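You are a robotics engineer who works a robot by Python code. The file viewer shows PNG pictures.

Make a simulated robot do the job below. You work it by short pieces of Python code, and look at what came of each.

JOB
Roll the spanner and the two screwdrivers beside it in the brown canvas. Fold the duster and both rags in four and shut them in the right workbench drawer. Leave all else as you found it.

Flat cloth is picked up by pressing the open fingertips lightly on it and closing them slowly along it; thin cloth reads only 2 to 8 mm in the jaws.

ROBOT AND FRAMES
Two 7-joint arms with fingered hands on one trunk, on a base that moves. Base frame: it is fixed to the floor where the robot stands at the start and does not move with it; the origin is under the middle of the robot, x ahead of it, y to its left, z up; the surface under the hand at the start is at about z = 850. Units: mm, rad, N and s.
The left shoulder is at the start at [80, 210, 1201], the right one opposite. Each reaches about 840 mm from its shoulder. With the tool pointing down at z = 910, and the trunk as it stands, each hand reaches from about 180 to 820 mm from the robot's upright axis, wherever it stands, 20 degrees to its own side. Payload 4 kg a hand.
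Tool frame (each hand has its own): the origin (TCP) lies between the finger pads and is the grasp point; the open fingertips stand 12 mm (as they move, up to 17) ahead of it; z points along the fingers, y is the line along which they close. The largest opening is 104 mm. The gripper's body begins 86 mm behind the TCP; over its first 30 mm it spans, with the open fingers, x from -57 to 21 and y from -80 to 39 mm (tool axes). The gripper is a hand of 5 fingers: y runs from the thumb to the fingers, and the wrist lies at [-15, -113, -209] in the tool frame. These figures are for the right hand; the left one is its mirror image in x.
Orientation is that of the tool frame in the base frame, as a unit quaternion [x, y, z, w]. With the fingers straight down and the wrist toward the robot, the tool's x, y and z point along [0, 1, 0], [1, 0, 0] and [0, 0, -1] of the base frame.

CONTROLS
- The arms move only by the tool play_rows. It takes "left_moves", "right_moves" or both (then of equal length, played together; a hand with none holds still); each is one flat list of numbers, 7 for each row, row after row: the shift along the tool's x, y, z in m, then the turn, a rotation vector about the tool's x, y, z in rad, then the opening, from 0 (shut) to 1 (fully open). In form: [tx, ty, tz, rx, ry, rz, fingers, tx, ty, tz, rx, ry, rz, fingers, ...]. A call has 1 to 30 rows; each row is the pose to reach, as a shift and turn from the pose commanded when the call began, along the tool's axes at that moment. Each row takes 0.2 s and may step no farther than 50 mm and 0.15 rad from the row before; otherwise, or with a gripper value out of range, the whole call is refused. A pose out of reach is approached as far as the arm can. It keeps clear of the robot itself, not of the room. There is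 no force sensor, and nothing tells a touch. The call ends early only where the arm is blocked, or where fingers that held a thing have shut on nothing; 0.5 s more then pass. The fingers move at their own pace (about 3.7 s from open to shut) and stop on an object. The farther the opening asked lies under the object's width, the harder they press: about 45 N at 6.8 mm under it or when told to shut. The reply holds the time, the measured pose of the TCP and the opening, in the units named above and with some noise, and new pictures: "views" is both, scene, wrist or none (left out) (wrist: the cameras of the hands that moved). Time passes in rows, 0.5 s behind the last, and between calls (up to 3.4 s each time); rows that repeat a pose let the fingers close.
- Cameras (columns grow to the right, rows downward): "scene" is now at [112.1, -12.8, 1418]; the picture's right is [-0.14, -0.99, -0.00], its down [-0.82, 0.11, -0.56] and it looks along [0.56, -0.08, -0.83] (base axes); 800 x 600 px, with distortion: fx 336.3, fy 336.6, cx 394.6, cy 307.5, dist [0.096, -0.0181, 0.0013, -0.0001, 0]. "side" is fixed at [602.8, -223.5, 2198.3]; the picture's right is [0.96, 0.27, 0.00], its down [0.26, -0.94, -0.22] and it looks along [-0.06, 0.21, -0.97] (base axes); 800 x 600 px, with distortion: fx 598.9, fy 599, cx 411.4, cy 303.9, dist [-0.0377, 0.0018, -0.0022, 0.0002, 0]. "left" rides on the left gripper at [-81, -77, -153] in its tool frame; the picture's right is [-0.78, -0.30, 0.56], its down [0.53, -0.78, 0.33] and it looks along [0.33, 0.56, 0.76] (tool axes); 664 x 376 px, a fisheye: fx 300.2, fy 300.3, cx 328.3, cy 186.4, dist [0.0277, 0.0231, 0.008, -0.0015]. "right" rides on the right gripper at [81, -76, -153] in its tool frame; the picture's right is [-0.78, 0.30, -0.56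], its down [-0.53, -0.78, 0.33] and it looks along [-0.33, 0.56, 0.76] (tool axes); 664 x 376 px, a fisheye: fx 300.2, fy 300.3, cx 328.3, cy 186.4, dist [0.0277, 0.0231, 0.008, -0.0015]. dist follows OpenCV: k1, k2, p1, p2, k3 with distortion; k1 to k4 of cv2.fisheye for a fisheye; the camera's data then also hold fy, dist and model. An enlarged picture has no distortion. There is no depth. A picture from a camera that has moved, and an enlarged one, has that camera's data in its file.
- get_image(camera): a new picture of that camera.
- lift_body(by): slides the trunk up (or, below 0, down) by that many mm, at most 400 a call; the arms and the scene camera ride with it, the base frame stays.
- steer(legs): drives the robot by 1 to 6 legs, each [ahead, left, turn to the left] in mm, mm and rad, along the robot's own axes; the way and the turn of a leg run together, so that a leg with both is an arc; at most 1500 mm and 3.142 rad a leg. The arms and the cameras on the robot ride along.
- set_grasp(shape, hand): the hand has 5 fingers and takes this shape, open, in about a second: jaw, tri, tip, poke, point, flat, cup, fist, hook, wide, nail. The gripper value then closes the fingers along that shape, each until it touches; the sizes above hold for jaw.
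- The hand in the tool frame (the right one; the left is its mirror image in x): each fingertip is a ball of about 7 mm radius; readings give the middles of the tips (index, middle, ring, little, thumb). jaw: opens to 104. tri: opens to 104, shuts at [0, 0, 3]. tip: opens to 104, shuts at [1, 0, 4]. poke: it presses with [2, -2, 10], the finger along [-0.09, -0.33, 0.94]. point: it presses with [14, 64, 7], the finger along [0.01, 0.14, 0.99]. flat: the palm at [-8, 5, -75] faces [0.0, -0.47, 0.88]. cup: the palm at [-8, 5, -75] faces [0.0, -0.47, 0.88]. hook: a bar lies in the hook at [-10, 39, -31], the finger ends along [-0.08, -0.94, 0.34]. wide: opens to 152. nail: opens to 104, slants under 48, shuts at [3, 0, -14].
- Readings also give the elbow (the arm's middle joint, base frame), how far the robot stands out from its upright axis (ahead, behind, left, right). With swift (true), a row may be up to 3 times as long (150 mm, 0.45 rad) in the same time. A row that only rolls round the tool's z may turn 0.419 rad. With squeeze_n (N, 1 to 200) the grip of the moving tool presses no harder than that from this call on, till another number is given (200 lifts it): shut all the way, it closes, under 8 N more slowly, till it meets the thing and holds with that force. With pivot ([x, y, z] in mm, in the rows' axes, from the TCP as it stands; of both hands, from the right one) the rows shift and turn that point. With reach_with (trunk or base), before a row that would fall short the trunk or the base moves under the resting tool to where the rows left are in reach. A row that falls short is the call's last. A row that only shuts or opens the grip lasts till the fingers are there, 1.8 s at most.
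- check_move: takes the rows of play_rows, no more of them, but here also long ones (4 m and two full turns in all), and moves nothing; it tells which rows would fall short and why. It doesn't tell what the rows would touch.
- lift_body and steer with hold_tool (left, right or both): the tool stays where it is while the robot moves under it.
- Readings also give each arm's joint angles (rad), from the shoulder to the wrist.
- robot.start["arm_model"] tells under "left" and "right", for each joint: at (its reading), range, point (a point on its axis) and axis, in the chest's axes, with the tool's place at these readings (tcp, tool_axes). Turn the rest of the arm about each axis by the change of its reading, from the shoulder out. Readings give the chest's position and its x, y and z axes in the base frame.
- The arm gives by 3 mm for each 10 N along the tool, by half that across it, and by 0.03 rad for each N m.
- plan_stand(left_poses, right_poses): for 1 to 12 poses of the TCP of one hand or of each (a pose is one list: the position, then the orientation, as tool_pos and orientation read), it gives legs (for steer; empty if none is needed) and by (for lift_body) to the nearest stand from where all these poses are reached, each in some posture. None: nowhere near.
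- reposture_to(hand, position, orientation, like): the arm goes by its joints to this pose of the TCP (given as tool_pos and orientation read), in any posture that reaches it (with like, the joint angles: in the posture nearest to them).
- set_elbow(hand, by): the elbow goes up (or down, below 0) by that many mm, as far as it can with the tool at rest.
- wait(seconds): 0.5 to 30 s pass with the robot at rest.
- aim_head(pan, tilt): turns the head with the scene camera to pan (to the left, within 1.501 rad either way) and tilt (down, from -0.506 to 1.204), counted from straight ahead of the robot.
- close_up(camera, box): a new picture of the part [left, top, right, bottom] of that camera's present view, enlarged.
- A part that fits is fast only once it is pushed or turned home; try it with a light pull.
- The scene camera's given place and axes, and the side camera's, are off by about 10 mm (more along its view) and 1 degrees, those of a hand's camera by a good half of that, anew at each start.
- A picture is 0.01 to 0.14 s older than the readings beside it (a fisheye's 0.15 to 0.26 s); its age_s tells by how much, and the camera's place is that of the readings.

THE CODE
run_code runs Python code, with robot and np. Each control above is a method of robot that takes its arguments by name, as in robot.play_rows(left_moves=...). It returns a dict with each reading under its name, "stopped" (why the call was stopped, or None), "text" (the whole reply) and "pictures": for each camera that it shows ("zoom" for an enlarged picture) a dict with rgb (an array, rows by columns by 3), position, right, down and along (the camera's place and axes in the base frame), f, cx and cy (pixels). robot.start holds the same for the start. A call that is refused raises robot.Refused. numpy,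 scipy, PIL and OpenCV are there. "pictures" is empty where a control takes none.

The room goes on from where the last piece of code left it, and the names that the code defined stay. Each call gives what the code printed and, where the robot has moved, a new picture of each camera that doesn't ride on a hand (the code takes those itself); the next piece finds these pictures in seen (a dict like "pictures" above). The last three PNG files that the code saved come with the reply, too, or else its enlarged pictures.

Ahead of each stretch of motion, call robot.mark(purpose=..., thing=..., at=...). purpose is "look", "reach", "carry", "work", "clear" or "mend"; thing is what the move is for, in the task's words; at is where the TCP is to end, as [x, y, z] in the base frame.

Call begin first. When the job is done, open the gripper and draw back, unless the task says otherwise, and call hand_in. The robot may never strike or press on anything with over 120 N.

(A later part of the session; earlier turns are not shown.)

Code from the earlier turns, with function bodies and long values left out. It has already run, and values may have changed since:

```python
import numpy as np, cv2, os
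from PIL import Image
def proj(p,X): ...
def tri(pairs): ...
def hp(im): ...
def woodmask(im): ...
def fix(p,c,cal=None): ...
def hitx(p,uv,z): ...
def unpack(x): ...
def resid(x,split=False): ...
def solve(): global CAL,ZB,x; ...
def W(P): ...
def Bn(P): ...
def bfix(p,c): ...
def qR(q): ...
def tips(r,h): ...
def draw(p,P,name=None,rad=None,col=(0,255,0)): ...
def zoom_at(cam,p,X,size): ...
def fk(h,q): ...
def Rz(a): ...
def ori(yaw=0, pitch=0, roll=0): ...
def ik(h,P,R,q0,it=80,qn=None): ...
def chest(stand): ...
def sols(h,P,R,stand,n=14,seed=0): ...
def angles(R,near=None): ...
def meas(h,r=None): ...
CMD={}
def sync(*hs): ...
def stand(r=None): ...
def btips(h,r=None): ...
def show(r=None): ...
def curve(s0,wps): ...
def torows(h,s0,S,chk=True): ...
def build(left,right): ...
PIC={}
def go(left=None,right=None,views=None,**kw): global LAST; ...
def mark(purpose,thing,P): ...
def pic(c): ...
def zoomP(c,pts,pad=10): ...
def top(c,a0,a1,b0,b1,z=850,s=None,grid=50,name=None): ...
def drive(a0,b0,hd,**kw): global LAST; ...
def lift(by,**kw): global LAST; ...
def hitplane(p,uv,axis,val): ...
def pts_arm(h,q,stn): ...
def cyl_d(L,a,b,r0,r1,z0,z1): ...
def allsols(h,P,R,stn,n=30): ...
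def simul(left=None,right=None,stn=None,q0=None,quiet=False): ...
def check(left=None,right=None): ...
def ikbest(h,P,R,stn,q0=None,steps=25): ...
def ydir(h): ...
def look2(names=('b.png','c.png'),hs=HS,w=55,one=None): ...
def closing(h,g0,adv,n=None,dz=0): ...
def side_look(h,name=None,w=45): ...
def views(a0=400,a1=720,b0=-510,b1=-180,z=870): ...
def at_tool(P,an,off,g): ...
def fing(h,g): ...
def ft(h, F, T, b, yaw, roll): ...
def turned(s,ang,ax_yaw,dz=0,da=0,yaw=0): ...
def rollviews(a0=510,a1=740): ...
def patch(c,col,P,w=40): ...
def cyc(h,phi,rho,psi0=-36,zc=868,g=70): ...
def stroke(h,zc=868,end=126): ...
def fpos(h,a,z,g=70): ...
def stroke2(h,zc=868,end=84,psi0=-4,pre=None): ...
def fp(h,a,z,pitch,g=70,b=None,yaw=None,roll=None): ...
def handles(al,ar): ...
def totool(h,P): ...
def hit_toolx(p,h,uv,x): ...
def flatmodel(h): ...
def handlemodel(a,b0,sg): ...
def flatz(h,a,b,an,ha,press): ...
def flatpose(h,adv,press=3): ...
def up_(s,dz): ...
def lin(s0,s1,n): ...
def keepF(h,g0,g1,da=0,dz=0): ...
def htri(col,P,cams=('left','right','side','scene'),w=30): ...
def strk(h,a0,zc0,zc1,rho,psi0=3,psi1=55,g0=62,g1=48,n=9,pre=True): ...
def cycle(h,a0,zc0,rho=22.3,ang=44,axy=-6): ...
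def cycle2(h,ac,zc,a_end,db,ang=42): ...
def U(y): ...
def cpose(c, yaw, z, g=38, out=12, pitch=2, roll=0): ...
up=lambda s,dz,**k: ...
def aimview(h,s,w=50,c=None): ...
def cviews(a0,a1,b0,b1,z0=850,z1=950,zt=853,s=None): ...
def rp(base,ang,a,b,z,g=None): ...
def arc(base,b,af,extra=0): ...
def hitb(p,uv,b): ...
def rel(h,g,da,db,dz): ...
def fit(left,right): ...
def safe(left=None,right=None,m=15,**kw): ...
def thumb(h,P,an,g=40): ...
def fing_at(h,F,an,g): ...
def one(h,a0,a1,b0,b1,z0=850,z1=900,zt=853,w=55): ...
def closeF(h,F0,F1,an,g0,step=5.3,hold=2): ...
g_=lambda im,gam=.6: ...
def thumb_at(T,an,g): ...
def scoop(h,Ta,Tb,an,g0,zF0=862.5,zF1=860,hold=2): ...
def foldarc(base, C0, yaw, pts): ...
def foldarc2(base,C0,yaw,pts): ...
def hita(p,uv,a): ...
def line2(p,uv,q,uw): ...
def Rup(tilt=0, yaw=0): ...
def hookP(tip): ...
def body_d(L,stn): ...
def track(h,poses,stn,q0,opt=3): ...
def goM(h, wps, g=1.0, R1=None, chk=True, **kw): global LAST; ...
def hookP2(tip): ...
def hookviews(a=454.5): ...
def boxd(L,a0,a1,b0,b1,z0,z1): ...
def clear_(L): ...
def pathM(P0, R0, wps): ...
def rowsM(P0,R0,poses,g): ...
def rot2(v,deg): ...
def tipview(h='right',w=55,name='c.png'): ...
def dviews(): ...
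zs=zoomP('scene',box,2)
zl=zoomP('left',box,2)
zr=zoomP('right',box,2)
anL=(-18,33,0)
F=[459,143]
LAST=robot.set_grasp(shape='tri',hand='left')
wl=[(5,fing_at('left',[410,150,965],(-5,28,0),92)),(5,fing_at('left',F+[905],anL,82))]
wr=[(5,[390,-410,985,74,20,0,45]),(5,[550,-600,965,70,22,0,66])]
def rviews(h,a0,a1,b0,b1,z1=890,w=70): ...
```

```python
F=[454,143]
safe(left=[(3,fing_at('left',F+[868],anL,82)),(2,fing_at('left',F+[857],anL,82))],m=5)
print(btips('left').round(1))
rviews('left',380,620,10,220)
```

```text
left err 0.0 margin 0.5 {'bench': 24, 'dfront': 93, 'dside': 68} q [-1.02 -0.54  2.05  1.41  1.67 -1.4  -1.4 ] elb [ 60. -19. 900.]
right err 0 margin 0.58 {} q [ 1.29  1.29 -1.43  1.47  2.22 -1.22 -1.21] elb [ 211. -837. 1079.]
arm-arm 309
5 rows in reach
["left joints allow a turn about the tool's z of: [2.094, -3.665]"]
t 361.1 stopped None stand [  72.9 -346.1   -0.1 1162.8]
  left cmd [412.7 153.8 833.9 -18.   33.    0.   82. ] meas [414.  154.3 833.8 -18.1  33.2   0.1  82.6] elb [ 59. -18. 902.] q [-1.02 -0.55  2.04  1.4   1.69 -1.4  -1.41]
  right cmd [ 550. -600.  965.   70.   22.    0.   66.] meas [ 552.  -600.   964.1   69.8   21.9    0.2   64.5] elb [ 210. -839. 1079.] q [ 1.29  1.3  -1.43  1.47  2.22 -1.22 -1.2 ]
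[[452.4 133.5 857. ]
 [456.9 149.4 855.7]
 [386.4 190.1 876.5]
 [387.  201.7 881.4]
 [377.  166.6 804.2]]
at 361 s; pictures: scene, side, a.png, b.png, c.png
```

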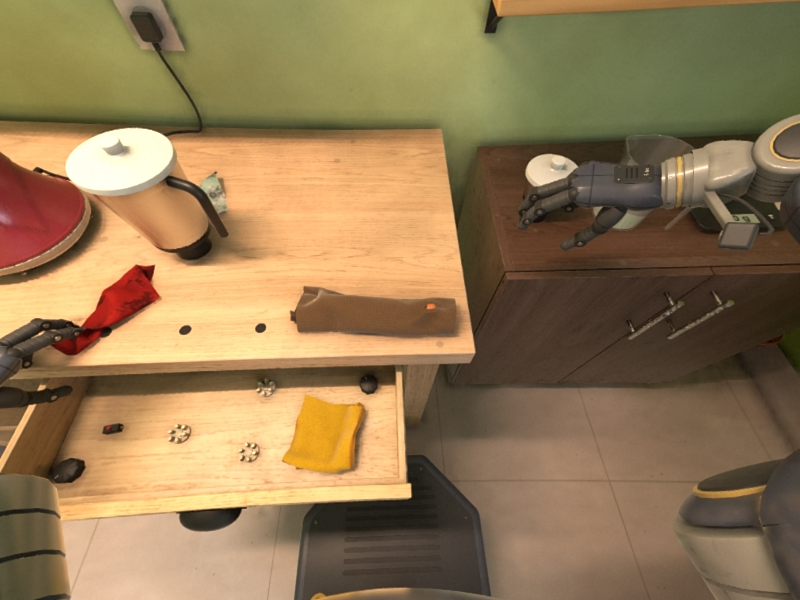

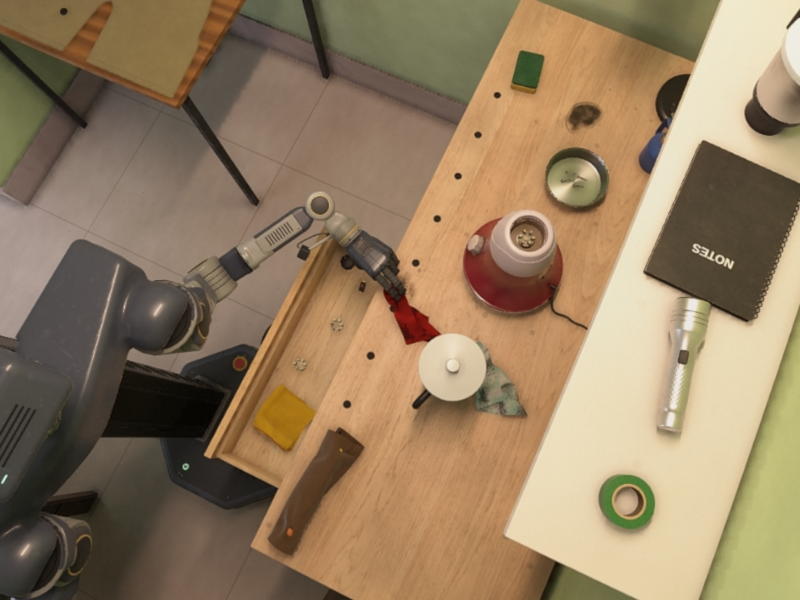

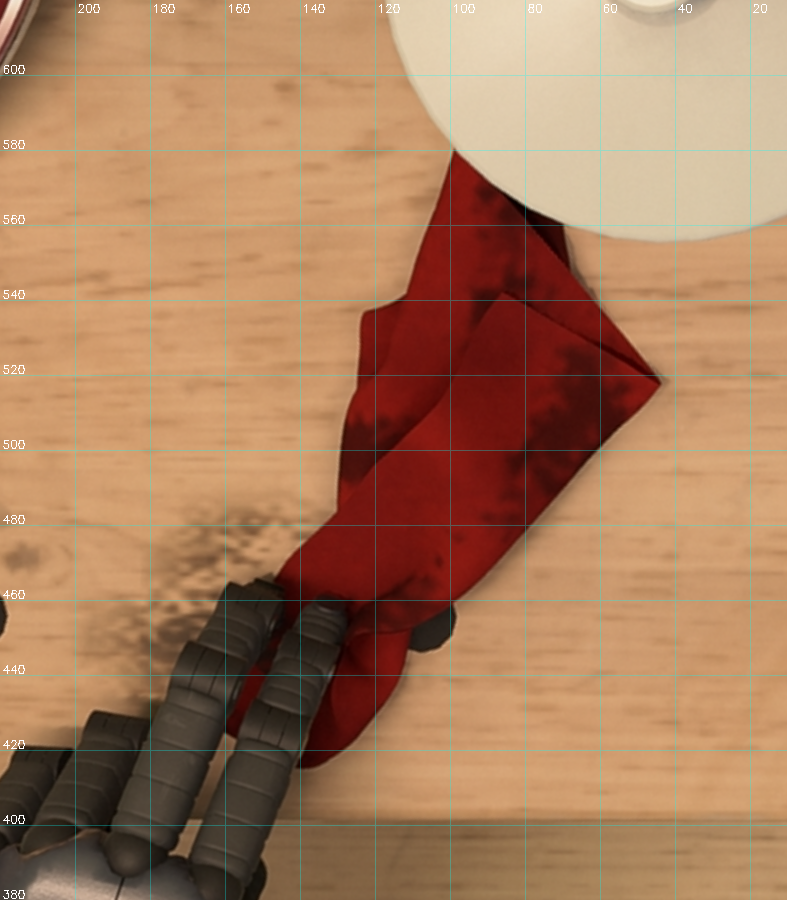

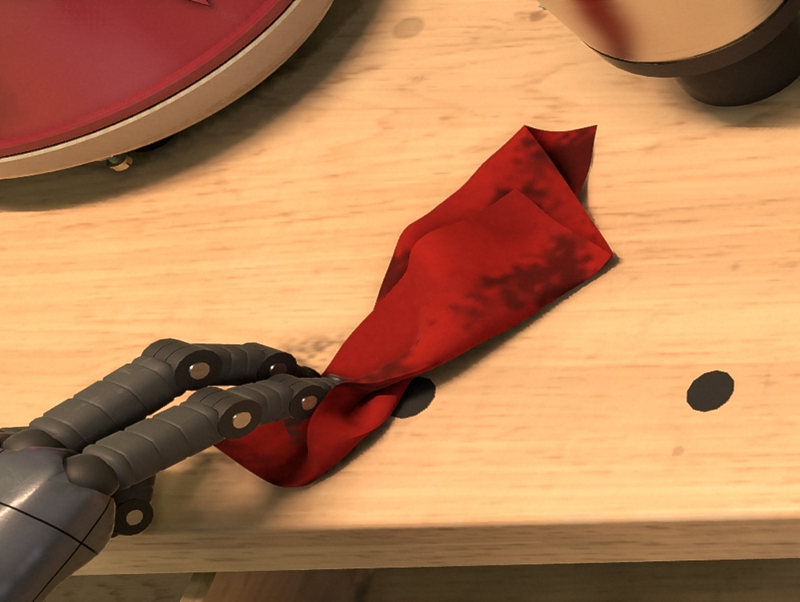

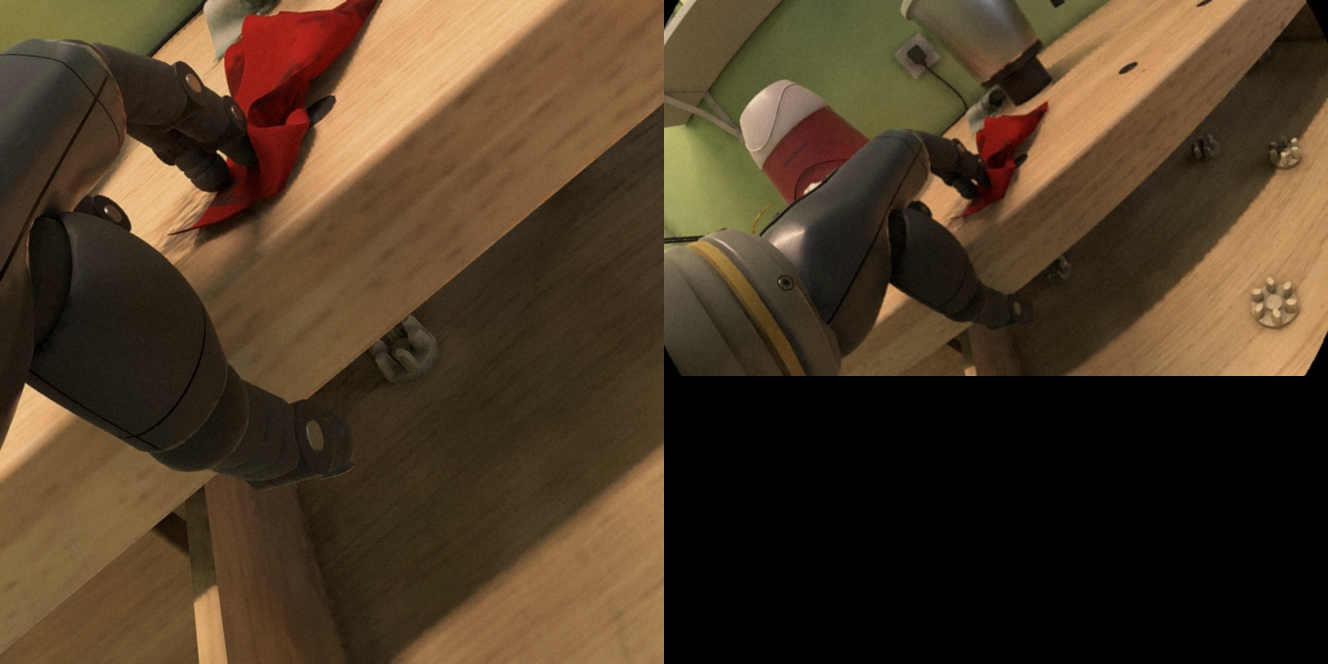

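```python
gs=np.linspace(82,24,12)[1:];rows=[]
for i,g_ in enumerate(gs):
    f=(i+1)/len(gs);rows.append(fing_at('left',[454-38*f,143+13*f,856.4],anL,g_))
rows=np.array(rows)
for s in rows[[0,5,8,-1]]:
    R=ori(*s[3:6]);print((s[:3]+R@[0,-s[6]/2-7.5,2.6]).round(),(s[:3]+R@[2.5,s[6]/2+7.3,3.8]).round())
mark('reach','red rag',rows[-1])
safe(left=rows,m=5,squeeze_n=8)
print(btips('left').round(1))
rviews('left',350,590,20,230,w=50)
```

```text
[376. 166. 808.] [451. 144. 856.]
[380. 165. 822.] [433. 150. 856.]
[382. 164. 831.] [423. 154. 856.]
[384. 164. 836.] [416. 156. 856.]
left err 0.0 margin 0.51 {'bench': 25, 'dfront': 94, 'dside': 68} q [-0.99 -0.57  2.05  1.43  1.7  -1.44 -1.38] elb [ 52. -15. 905.]
right err 0 margin 0.58 {} q [ 1.29  1.3  -1.43  1.47  2.22 -1.22 -1.2 ] elb [ 211. -837. 1079.]
arm-arm 309
11 rows in reach
["left joints allow a turn about the tool's z of: [2.094, -3.665]"]
t 363.8 stopped None stand [  73.1 -346.2   -0.2 1162.8]
  left cmd [397.9 159.3 849.1 -18.   33.    0.   24. ] meas [400.4 159.2 849.1 -18.1  33.2   0.1  27.5] elb [ 53. -15. 906.] q [-0.99 -0.58  2.05  1.42  1.71 -1.44 -1.38]
  right cmd [ 550. -600.  965.   70.   22.    0.   66.] meas [ 552.1 -600.1  963.9   69.8   21.9    0.2   64.5] elb [ 210. -839. 1078.] q [ 1.29  1.3  -1.43  1.47  2.22 -1.22 -1.2 ]
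[[417.  144.2 857.4]
 [423.3 160.5 858.4]
 [372.8 194.9 891.8]
 [372.5 206.  896.2]
 [385.6 163.3 834.9]]
at 364 s; pictures: scene, side, a.png, b.png, c.png
```

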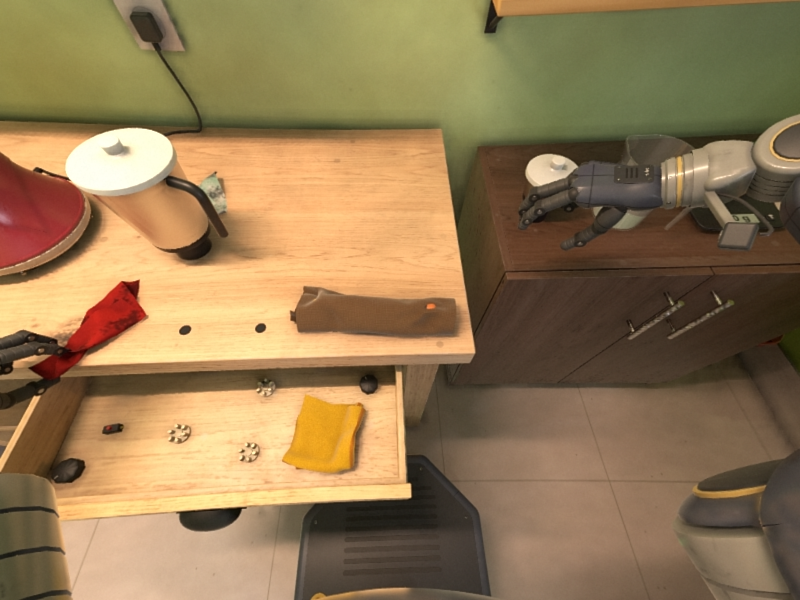

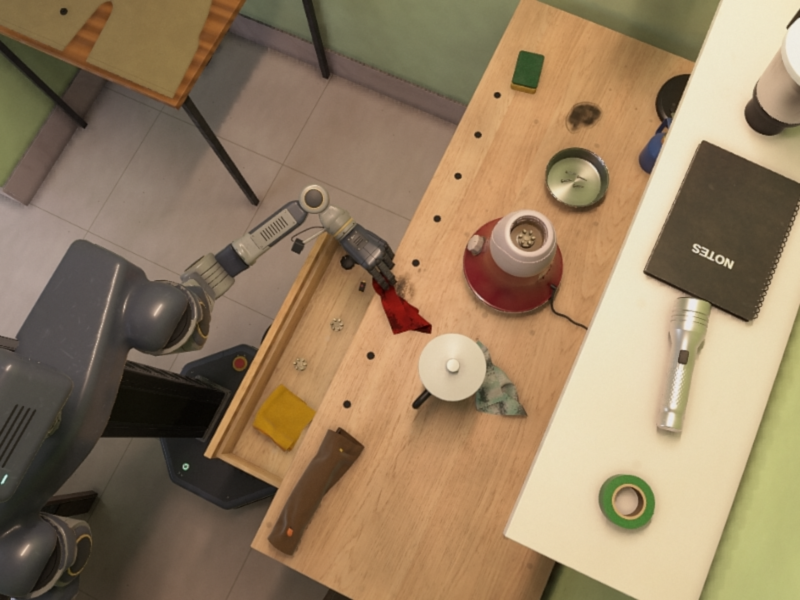

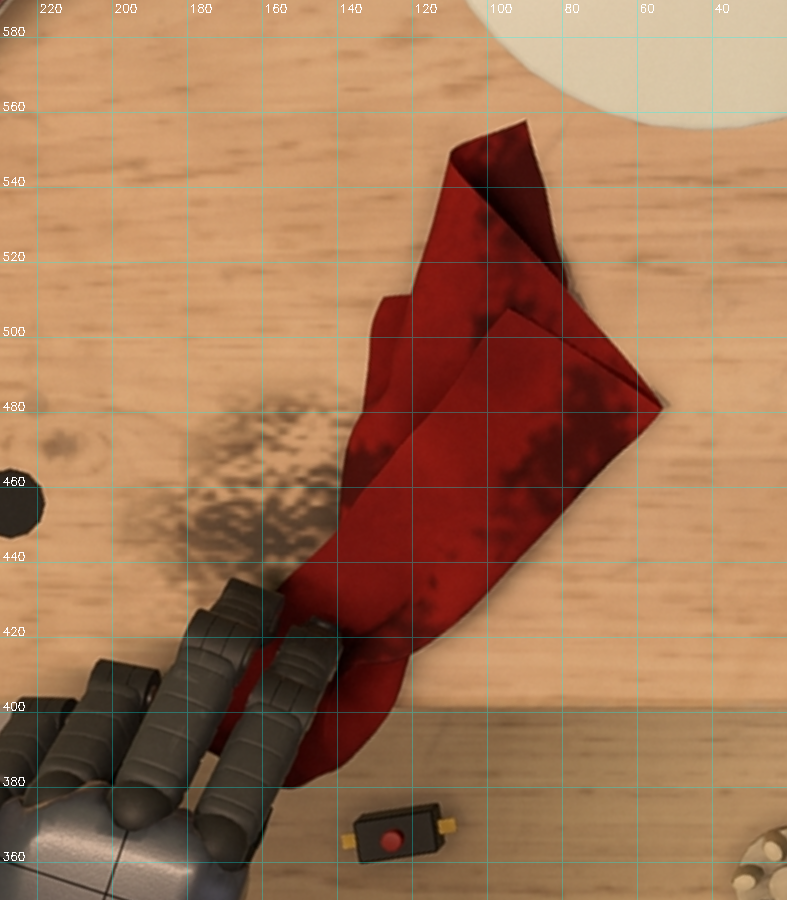

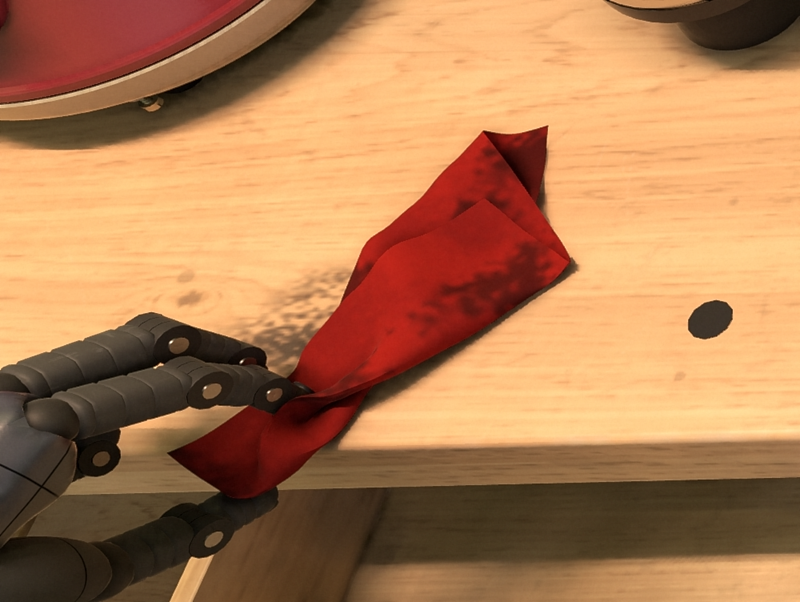

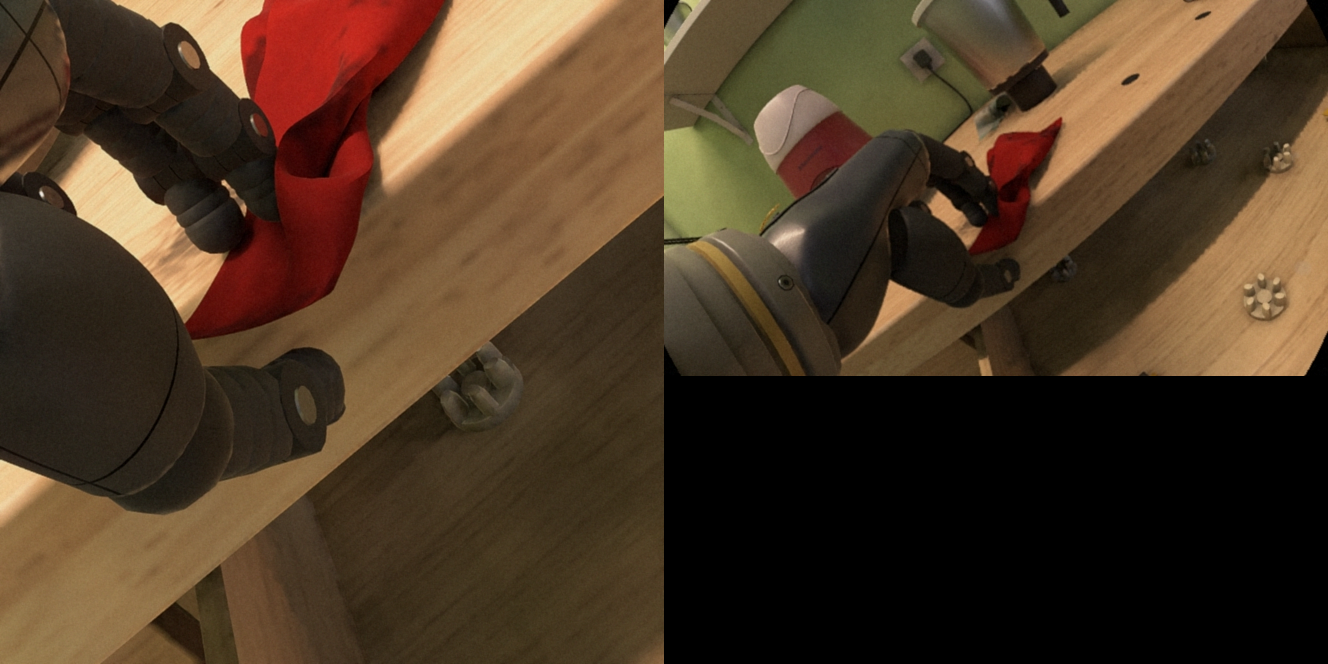

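```python
def scoop2(h,T,an,gz,hold=2):
    R=ori(*an);out=[];sx=-2.5 if h=='right' else 2.5
    for g,zF in gz:
        ge=max(g,4);d=R@(np.array([sx,ge/2+7.3,3.8])-np.array([0,-ge/2-7.5,2.6]))
        out.append(at_tool([T[0],T[1],zF-d[2]],an,[0,-ge/2-7.5,2.6],g))
    return np.array(out+[out[-1]]*hold)
rows=scoop2('left',[387.5,163],anL,[(19,856.4),(14,856.6),(9,859),(4,860),(0,860)])
safe(left=rows,m=5,squeeze_n=8)
print(btips('left').round(1),LAST['left_fingertips'])
rviews('left',350,590,20,230,w=50)
```

```text
left err 0.0 margin 0.51 {'bench': 41, 'dfront': 108, 'dside': 75} q [-0.98 -0.59  2.06  1.45  1.71 -1.45 -1.36] elb [ 49. -12. 908.]
right err 0 margin 0.58 {} q [ 1.29  1.3  -1.43  1.47  2.22 -1.22 -1.2 ] elb [ 210. -837. 1079.]
arm-arm 309
7 rows in reach
["left joints allow a turn about the tool's z of: [2.094, -3.665]"]
t 366.1 stopped None stand [  72.9 -346.    -0.2 1162.5]
  left cmd [393.7 161.  858.1 -18.   33.    0.    0. ] meas [395.4 161.2 857.7 -18.   33.1  -0.    2.2] elb [ 53. -14. 907.] q [-0.99 -0.58  2.08  1.44  1.71 -1.46 -1.36]
  right cmd [ 550. -600.  965.   70.   22.    0.   66.] meas [ 552.1 -599.9  964.    69.8   21.9    0.2   64.5] elb [ 210. -839. 1078.] q [ 1.29  1.3  -1.43  1.47  2.22 -1.22 -1.2 ]
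[[399.6 151.4 858. ]
 [404.  168.7 858.9]
 [364.  197.3 908. ]
 [366.3 209.5 913. ]
 [392.4 163.  852.4]] [[-8.1, 6.0, 3.6], [9.7, 5.5, 2.2], [24.6, -6.9, -64.6], [36.9, -5.5, -69.6], [0.8, -5.8, 2.6]]
at 366 s; pictures: scene, side, a.png, b.png, c.png
```

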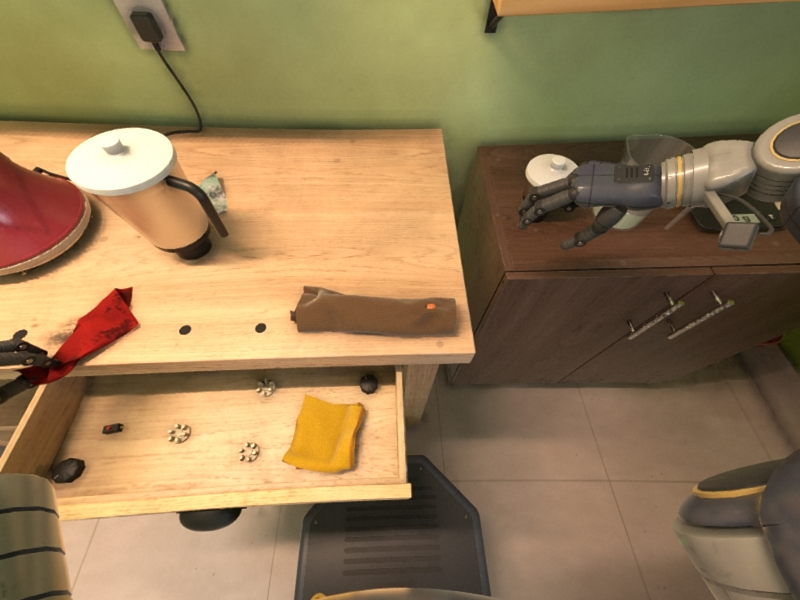

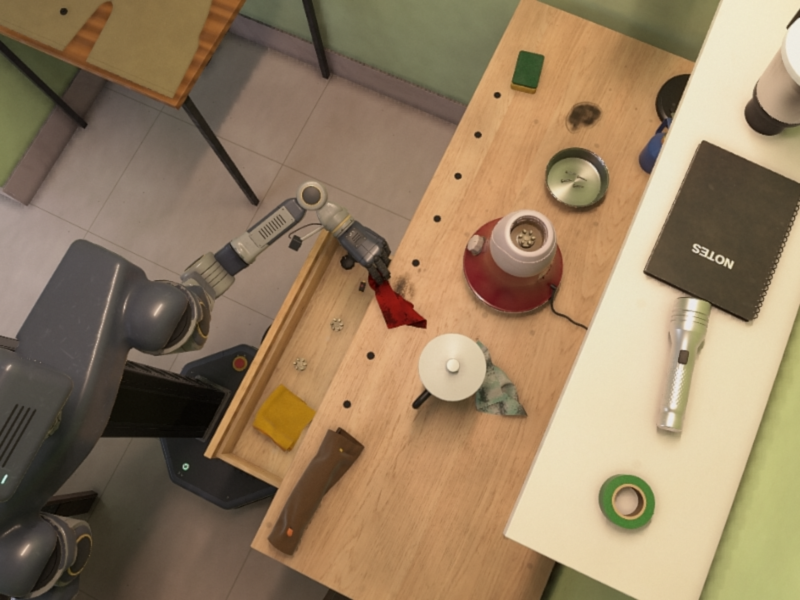

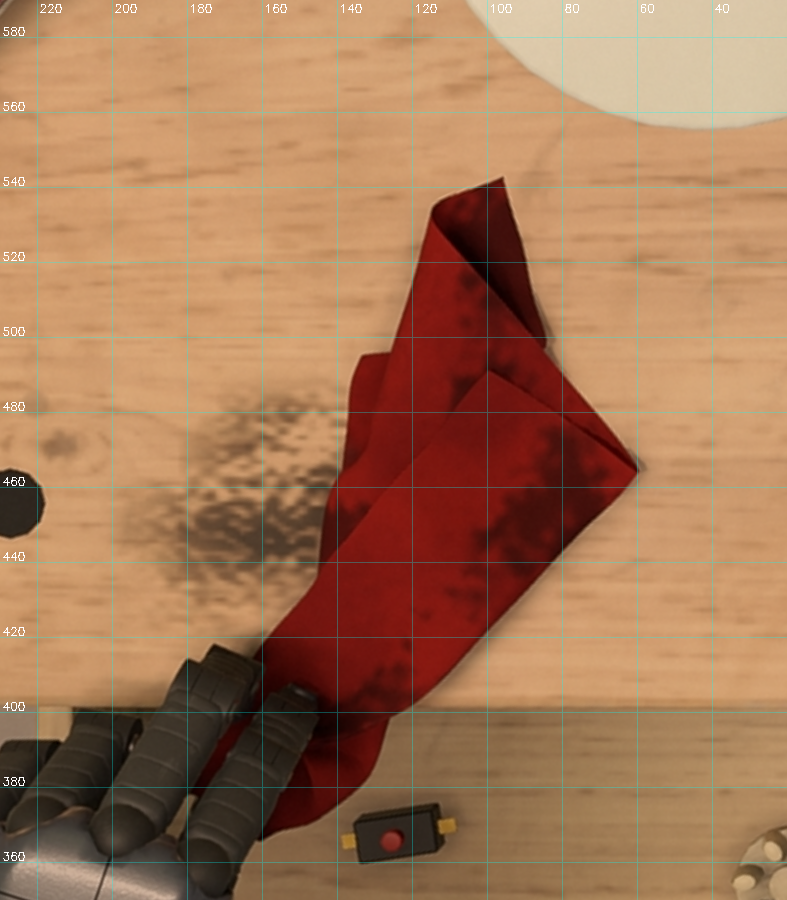

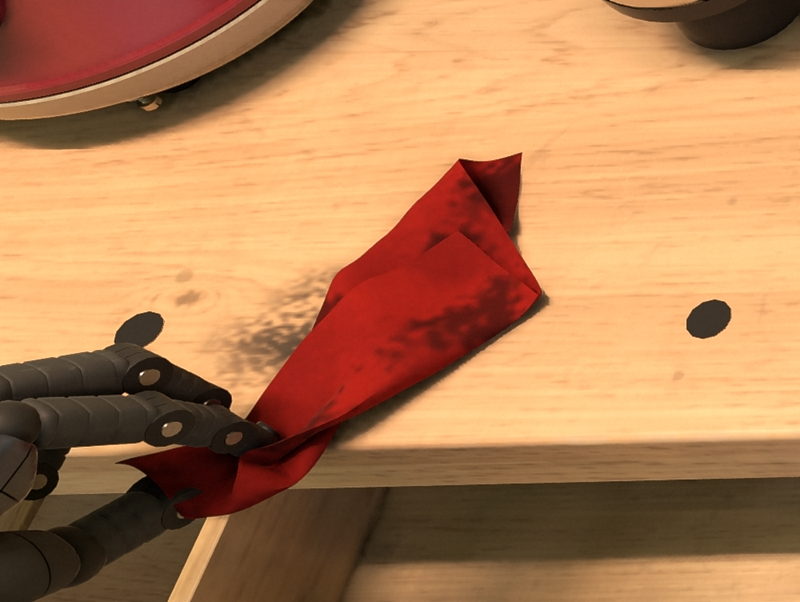

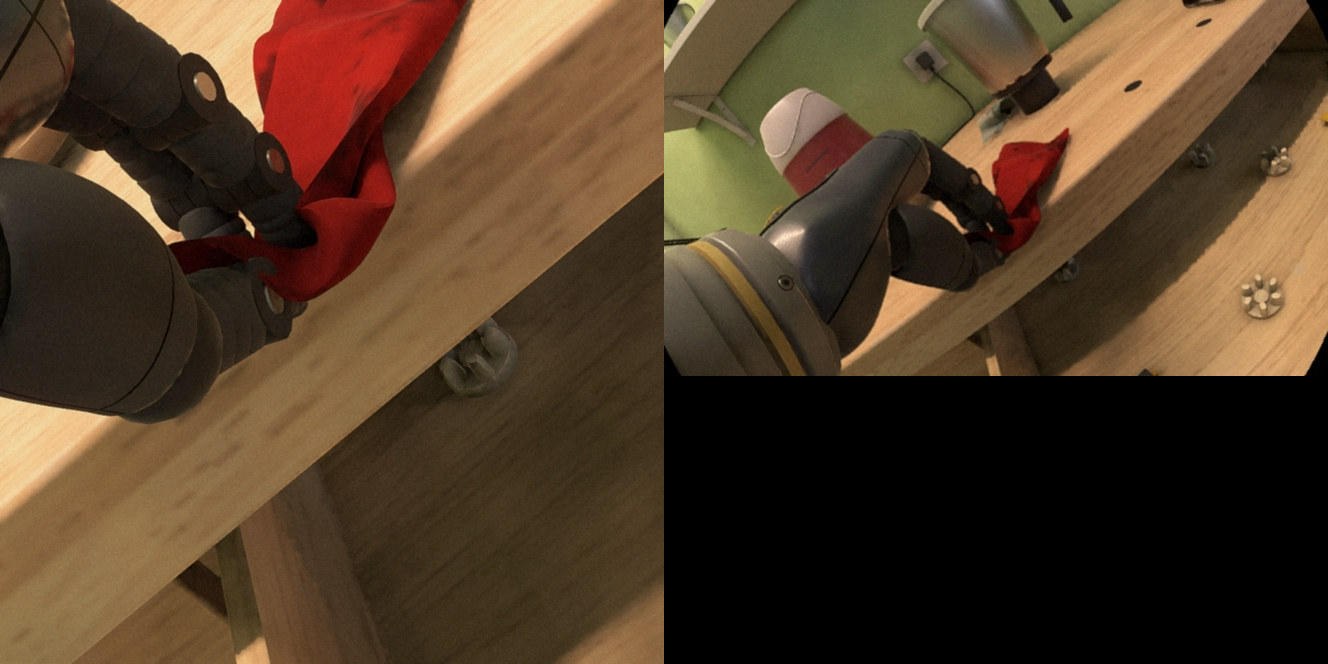

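```python
w=[(4,[405,152,930,-18,36,0,0]),(5,[420,110,1065,-18,52,0,0])]
mark('carry','red rag',[600,-340,865])
safe(left=w,m=10)
def hang(h,L=230,w=110,o=None):
    c=btips(h)[[0,1,4]].mean(0);box=[c+[i,j,k] for i in(-w,w) for j in(-w,w) for k in(-L,25)]
    ims=[]
    for cam in ('scene','side',h,o or ('right' if h=='left' else 'left')):
        try:
            z=zoomP(cam,box,2);PIC[cam+'z']=z;ims.append(z['rgb'])
        except Exception as e: print(cam,'no view');ims.append(None)
    if ims[0] is not None: Image.fromarray(ims[0]).save('a.png')
    if ims[1] is not None: Image.fromarray(ims[1]).save('b.png')
    Image.fromarray(np.hstack([np.clip(i.astype(float)*1.4,0,255).astype(np.uint8) for i in ims[2:] if i is not None])).save('c.png')
hang('left')
```

```text
left err 0.0 margin 0.29 {'bench': 61, 'dfront': 119, 'dside': 89} q [-1.06 -0.67  2.27  1.81  1.99 -1.32 -0.93] elb [ 53.  12. 919.]
right err 0 margin 0.58 {} q [ 1.29  1.3  -1.43  1.47  2.22 -1.22 -1.2 ] elb [ 210. -837. 1079.]
arm-arm 309
9 rows in reach
["left joints allow a turn about the tool's z of: [1.571, -2.443]"]
t 368.3 stopped None stand [  73.1 -346.    -0.2 1163. ]
  left cmd [ 420.  110. 1065.  -18.   52.    0.    0.] meas [ 422.5  110.3 1064.1  -17.8   51.8   -0.3    2.2] elb [ 43.  15. 927.] q [-1.02 -0.71  2.21  1.8   2.03 -1.29 -0.96]
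  right cmd [ 550. -600.  965.   70.   22.    0.   66.] meas [ 552.1 -599.9  963.9   69.8   21.9    0.2   64.5] elb [ 210. -839. 1079.] q [ 1.29  1.3  -1.43  1.47  2.22 -1.22 -1.2 ]
at 369 s; pictures: scene, side, a.png, b.png, c.png
```

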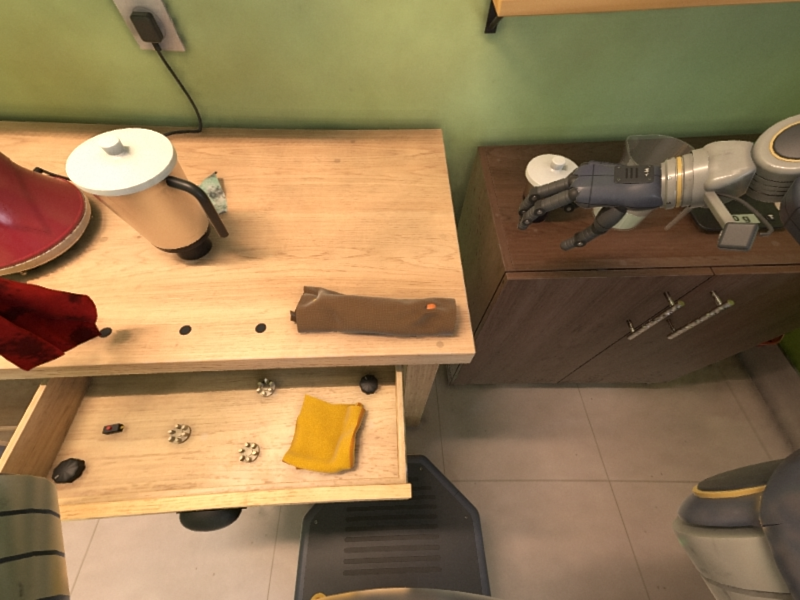

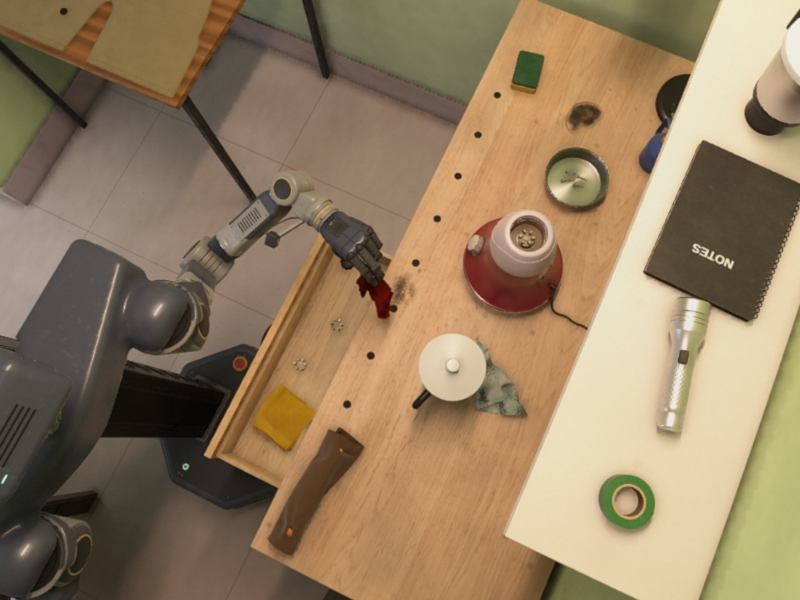

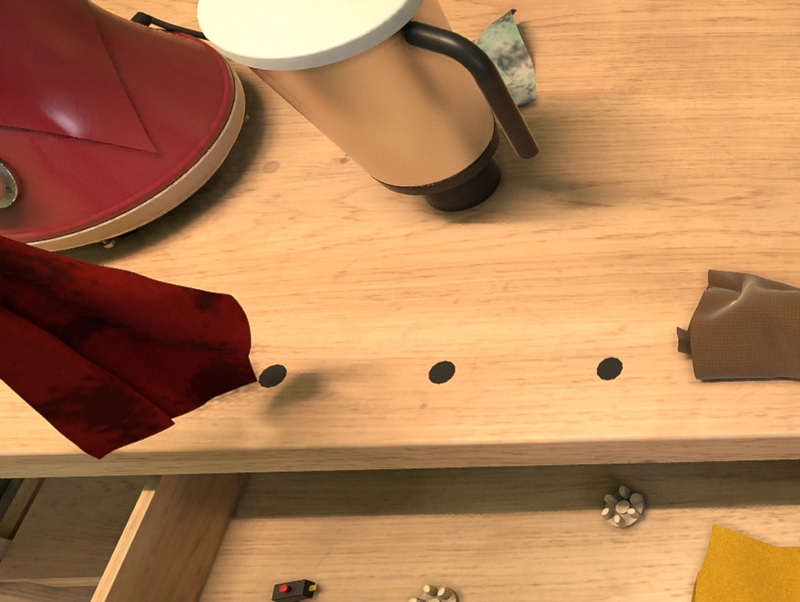

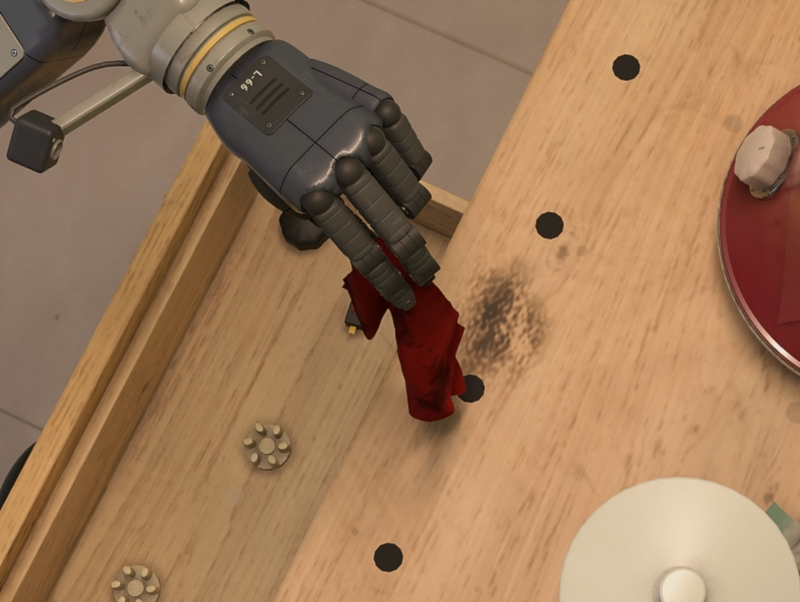

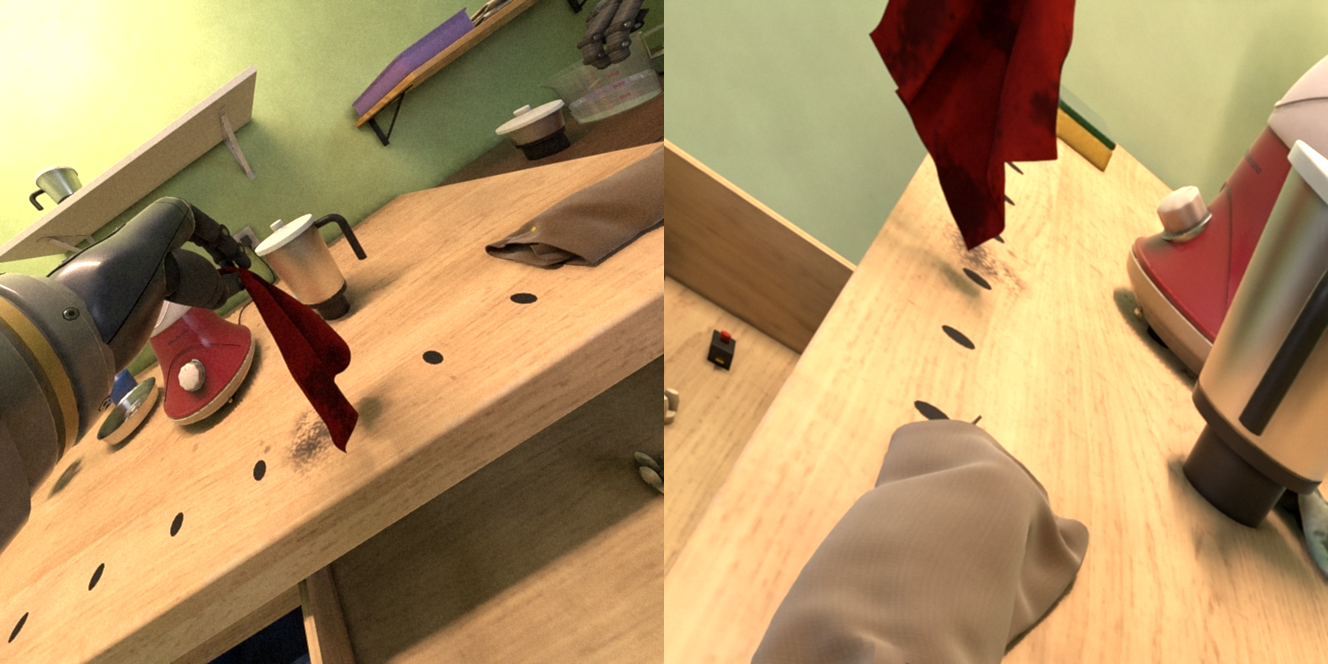

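```python
w=[(5,[450,-80,1090,-22,55,0,0]),(6,[620,-280,1085,-35,48,0,0])]
safe(left=w,m=15)
hang('left',w=80)
```

```text
left err 0.235 margin 0.05 {'jar': 106, 'dfront': 61} q [-1.82 -1.1   1.51  2.13  0.57 -0.21  0.67] elb [ 199.  130. 1028.]
right err 0 margin 0.58 {} q [ 1.29  1.3  -1.43  1.47  2.22 -1.22 -1.2 ] elb [ 210. -837. 1080.]
arm-arm 301
13 rows left hand would fall short: row 11, 12, 13 (row 11: joint 1, 2 at its end (1 is at the shoulder); short by 31.0 mm and 0.035 rad; another posture of the arm reaches the last pose; with reach_with the robot looks for a place from which the rows are in reach)
left fingertips at the last pose, as now bent (base frame): [[571.0, -383.0, 1085.0], [581.0, -370.0, 1087.0], [552.0, -320.0, 1124.0], [557.0, -307.0, 1128.0], [569.0, -371.0, 1078.0]]
Traceback (most recent call last):
  File "code193", line 2, in <module>
    safe(left=w,m=15)
    ~~~~^^^^^^^^^^^^^
  File "code116", line 21, in safe
    raise RuntimeError('not played: clearance %d reach %s'%(c,ok))
RuntimeError: not played: clearance 61 reach False
at 370 s; pictures: scene, side
```

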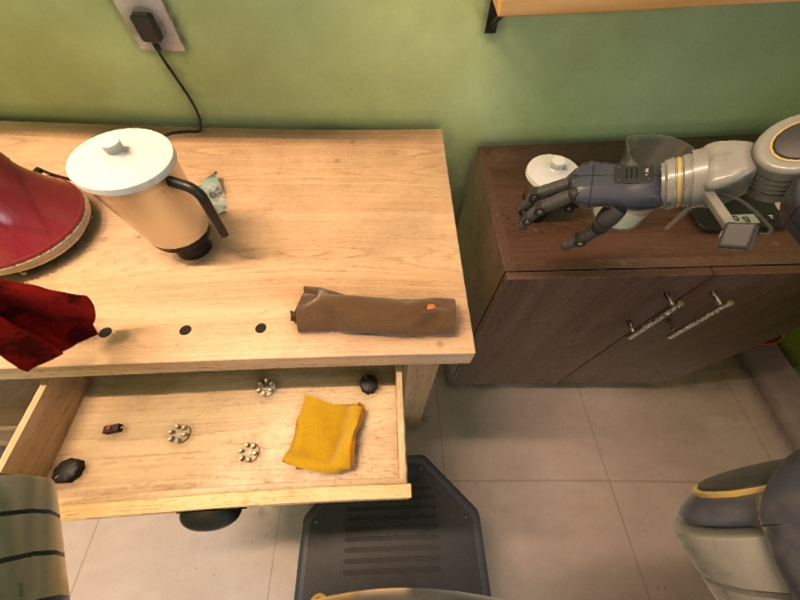

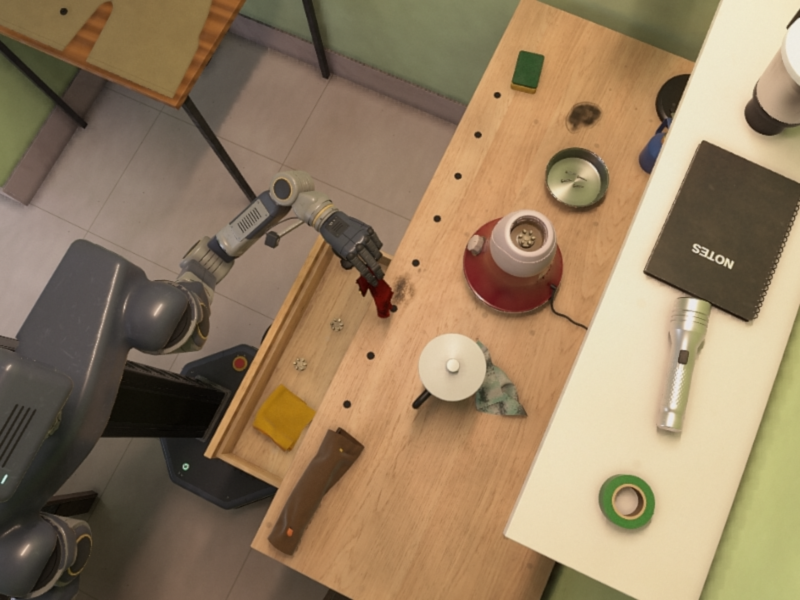

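```python
import io,contextlib
def quiet(f,*a,**k):
    s=io.StringIO()
    with contextlib.redirect_stdout(s): r=f(*a,**k)
    return r,s.getvalue()
def tryw(h,w,tag=''):
    l,r=fit(w if h=='left' else None,w if h=='right' else None)
    c,s1=quiet(simul,l,r);ok,s2=quiet(check,l,r)
    line=[x for x in s1.split('\n') if x.startswith(h)][0]
    print(tag,ok,int(c),line[:170],'' if ok else s2[:160].replace('\n',' '))
    return ok
for y1,p1,y2,p2 in [(-45,50,-60,40),(-35,40,-55,35),(-10,35,-30,35),(0,30,-40,30),(-30,30,-50,25),(-50,65,-60,55)]:
    for P1 in ([500,-110,1065],[470,-60,1050]):
        tryw('left',[(6,P1+[y1,p1,0,0]),(6,[640,-290,1075,y2,p2,0,0])],(P1,y1,p1,y2,p2))
```

```text
([500, -110, 1065], -45, 50, -60, 40) False 75 left err 0.38 margin 0.05 {'jar': 75, 'dfront': 104} q [-1.82 -1.1   1.66  1.94  2.04 -0.52 -0.88] elb [ 198.  129. 1025.] 13 rows left hand would fall short: row 10, 11, 12, 13 (row 10: joint 1, 2 at its end (1 is at the shoulder); short by 30.0 mm and 0.035 rad; another posture of
([470, -60, 1050], -45, 50, -60, 40) False 70 left err 0.38 margin 0.05 {'jar': 70, 'dfront': 105} q [-1.82 -1.1   1.66  1.94  2.04 -0.52 -0.88] elb [ 198.  129. 1025.] 14 rows left hand would fall short: row 11, 12, 13, 14 (row 11: joint 1, 2 at its end (1 is at the shoulder); short by 28.0 mm and 0.035 rad; another posture of
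([500, -110, 1065], -35, 40, -55, 35) False 74 left err 0.392 margin 0.05 {'jar': 74} q [-1.82 -1.1   1.68  1.99  1.78 -0.53 -0.61] elb [ 198.  129. 1025.] 13 rows left hand would fall short: row 9, 10, 11, 12, 13 (row 9: joint 1, 2 at its end (1 is at the shoulder); short by 4.0 mm and 0.0 rad; another posture of 
([470, -60, 1050], -35, 40, -55, 35) False 68 left err 0.392 margin 0.05 {'jar': 68} q [-1.82 -1.1   1.68  1.99  1.78 -0.53 -0.61] elb [ 198.  129. 1025.] 14 rows left hand would fall short: row 11, 12, 13, 14 (row 11: joint 1, 2 at its end (1 is at the shoulder); short by 39.0 mm and 0.052 rad; another posture of
([500, -110, 1065], -10, 35, -30, 35) False 76 left err 0.445 margin 0.05 {'jar': 76} q [-1.82 -1.1   1.5   2.16  0.82 -0.29  0.75] elb [ 199.  130. 1028.] 13 rows left hand would fall short: row 9, 10, 11, 12, 13 (row 9: joint 1, 2 at its end (1 is at the shoulder); short by 43.0 mm and 0.07 rad; another posture o
([470, -60, 1050], -10, 35, -30, 35) False 70 left err 0.438 margin 0.05 {'jar': 70, 'dfront': 117} q [-1.82 -1.1   1.5   2.15  0.82 -0.29  0.74] elb [ 199.  130. 1028.] 14 rows left hand would fall short: row 10, 11, 12, 13, 14 (row 10: joint 1, 2 at its end (1 is at the shoulder); short by 20.0 mm and 0.017 rad; another postur
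([500, -110, 1065], 0, 30, -40, 30) False 66 left err 0.405 margin 0.05 {'jar': 66} q [-1.82 -1.1   1.68  2.09  1.22 -0.53 -0.01] elb [ 198.  129. 1025.] 13 rows left hand would fall short: row 7, 8, 9, 10, 11, 12, 13 (row 7: joint 1, 2 at its end (1 is at the shoulder); short by 12.0 mm and 0.017 rad; another po
([470, -60, 1050], 0, 30, -40, 30) False 66 left err 0.405 margin 0.05 {'jar': 66} q [-1.82 -1.1   1.68  2.09  1.22 -0.53 -0.01] elb [ 198.  129. 1025.] 14 rows left hand would fall short: row 10, 11, 12, 13, 14 (row 10: joint 1, 2 at its end (1 is at the shoulder); short by 48.0 mm and 0.122 rad; another postur
([500, -110, 1065], -30, 30, -50, 25) False 71 left err 0.457 margin 0.05 {'jar': 71} q [-1.82 -1.1   1.72  2.04  1.52 -0.63 -0.32] elb [ 198.  128. 1024.] 13 rows left hand would fall short: row 9, 10, 11, 12, 13 (row 9: joint 1, 2 at its end (1 is at the shoulder); short by 39.0 mm and 0.052 rad; another posture 
([470, -60, 1050], -30, 30, -50, 25) False 64 left err 0.457 margin 0.05 {'jar': 64} q [-1.82 -1.1   1.72  2.04  1.52 -0.63 -0.32] elb [ 198.  128. 1024.] 14 rows left hand would fall short: row 10, 11, 12, 13, 14 (row 10: joint 1, 2 at its end (1 is at the shoulder); short by 28.0 mm and 0.035 rad; another postur
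([500, -110, 1065], -50, 65, -60, 55) False 57 left err 0.312 margin 0.05 {'jar': 57, 'dfront': 68} q [-1.82 -1.1   1.56  1.89  2.6  -0.41 -1.44] elb [ 199.  130. 1027.] 13 rows left hand would fall short: row 10, 11, 12, 13 (row 10: joint 1 at its end (1 is at the shoulder); short by 15.0 mm and 0.017 rad; another posture of th
([470, -60, 1050], -50, 65, -60, 55) False 55 left err 0.312 margin 0.05 {'jar': 55, 'dfront': 71} q [-1.82 -1.1   1.56  1.89  2.6  -0.41 -1.44] elb [ 199.  130. 1027.] 14 rows left hand would fall short: row 11, 12, 13, 14 (row 11: joint 1, 2 at its end (1 is at the shoulder); short by 9.0 mm and 0.0 rad; another posture of th
at 370 s; pictures: scene, side
```

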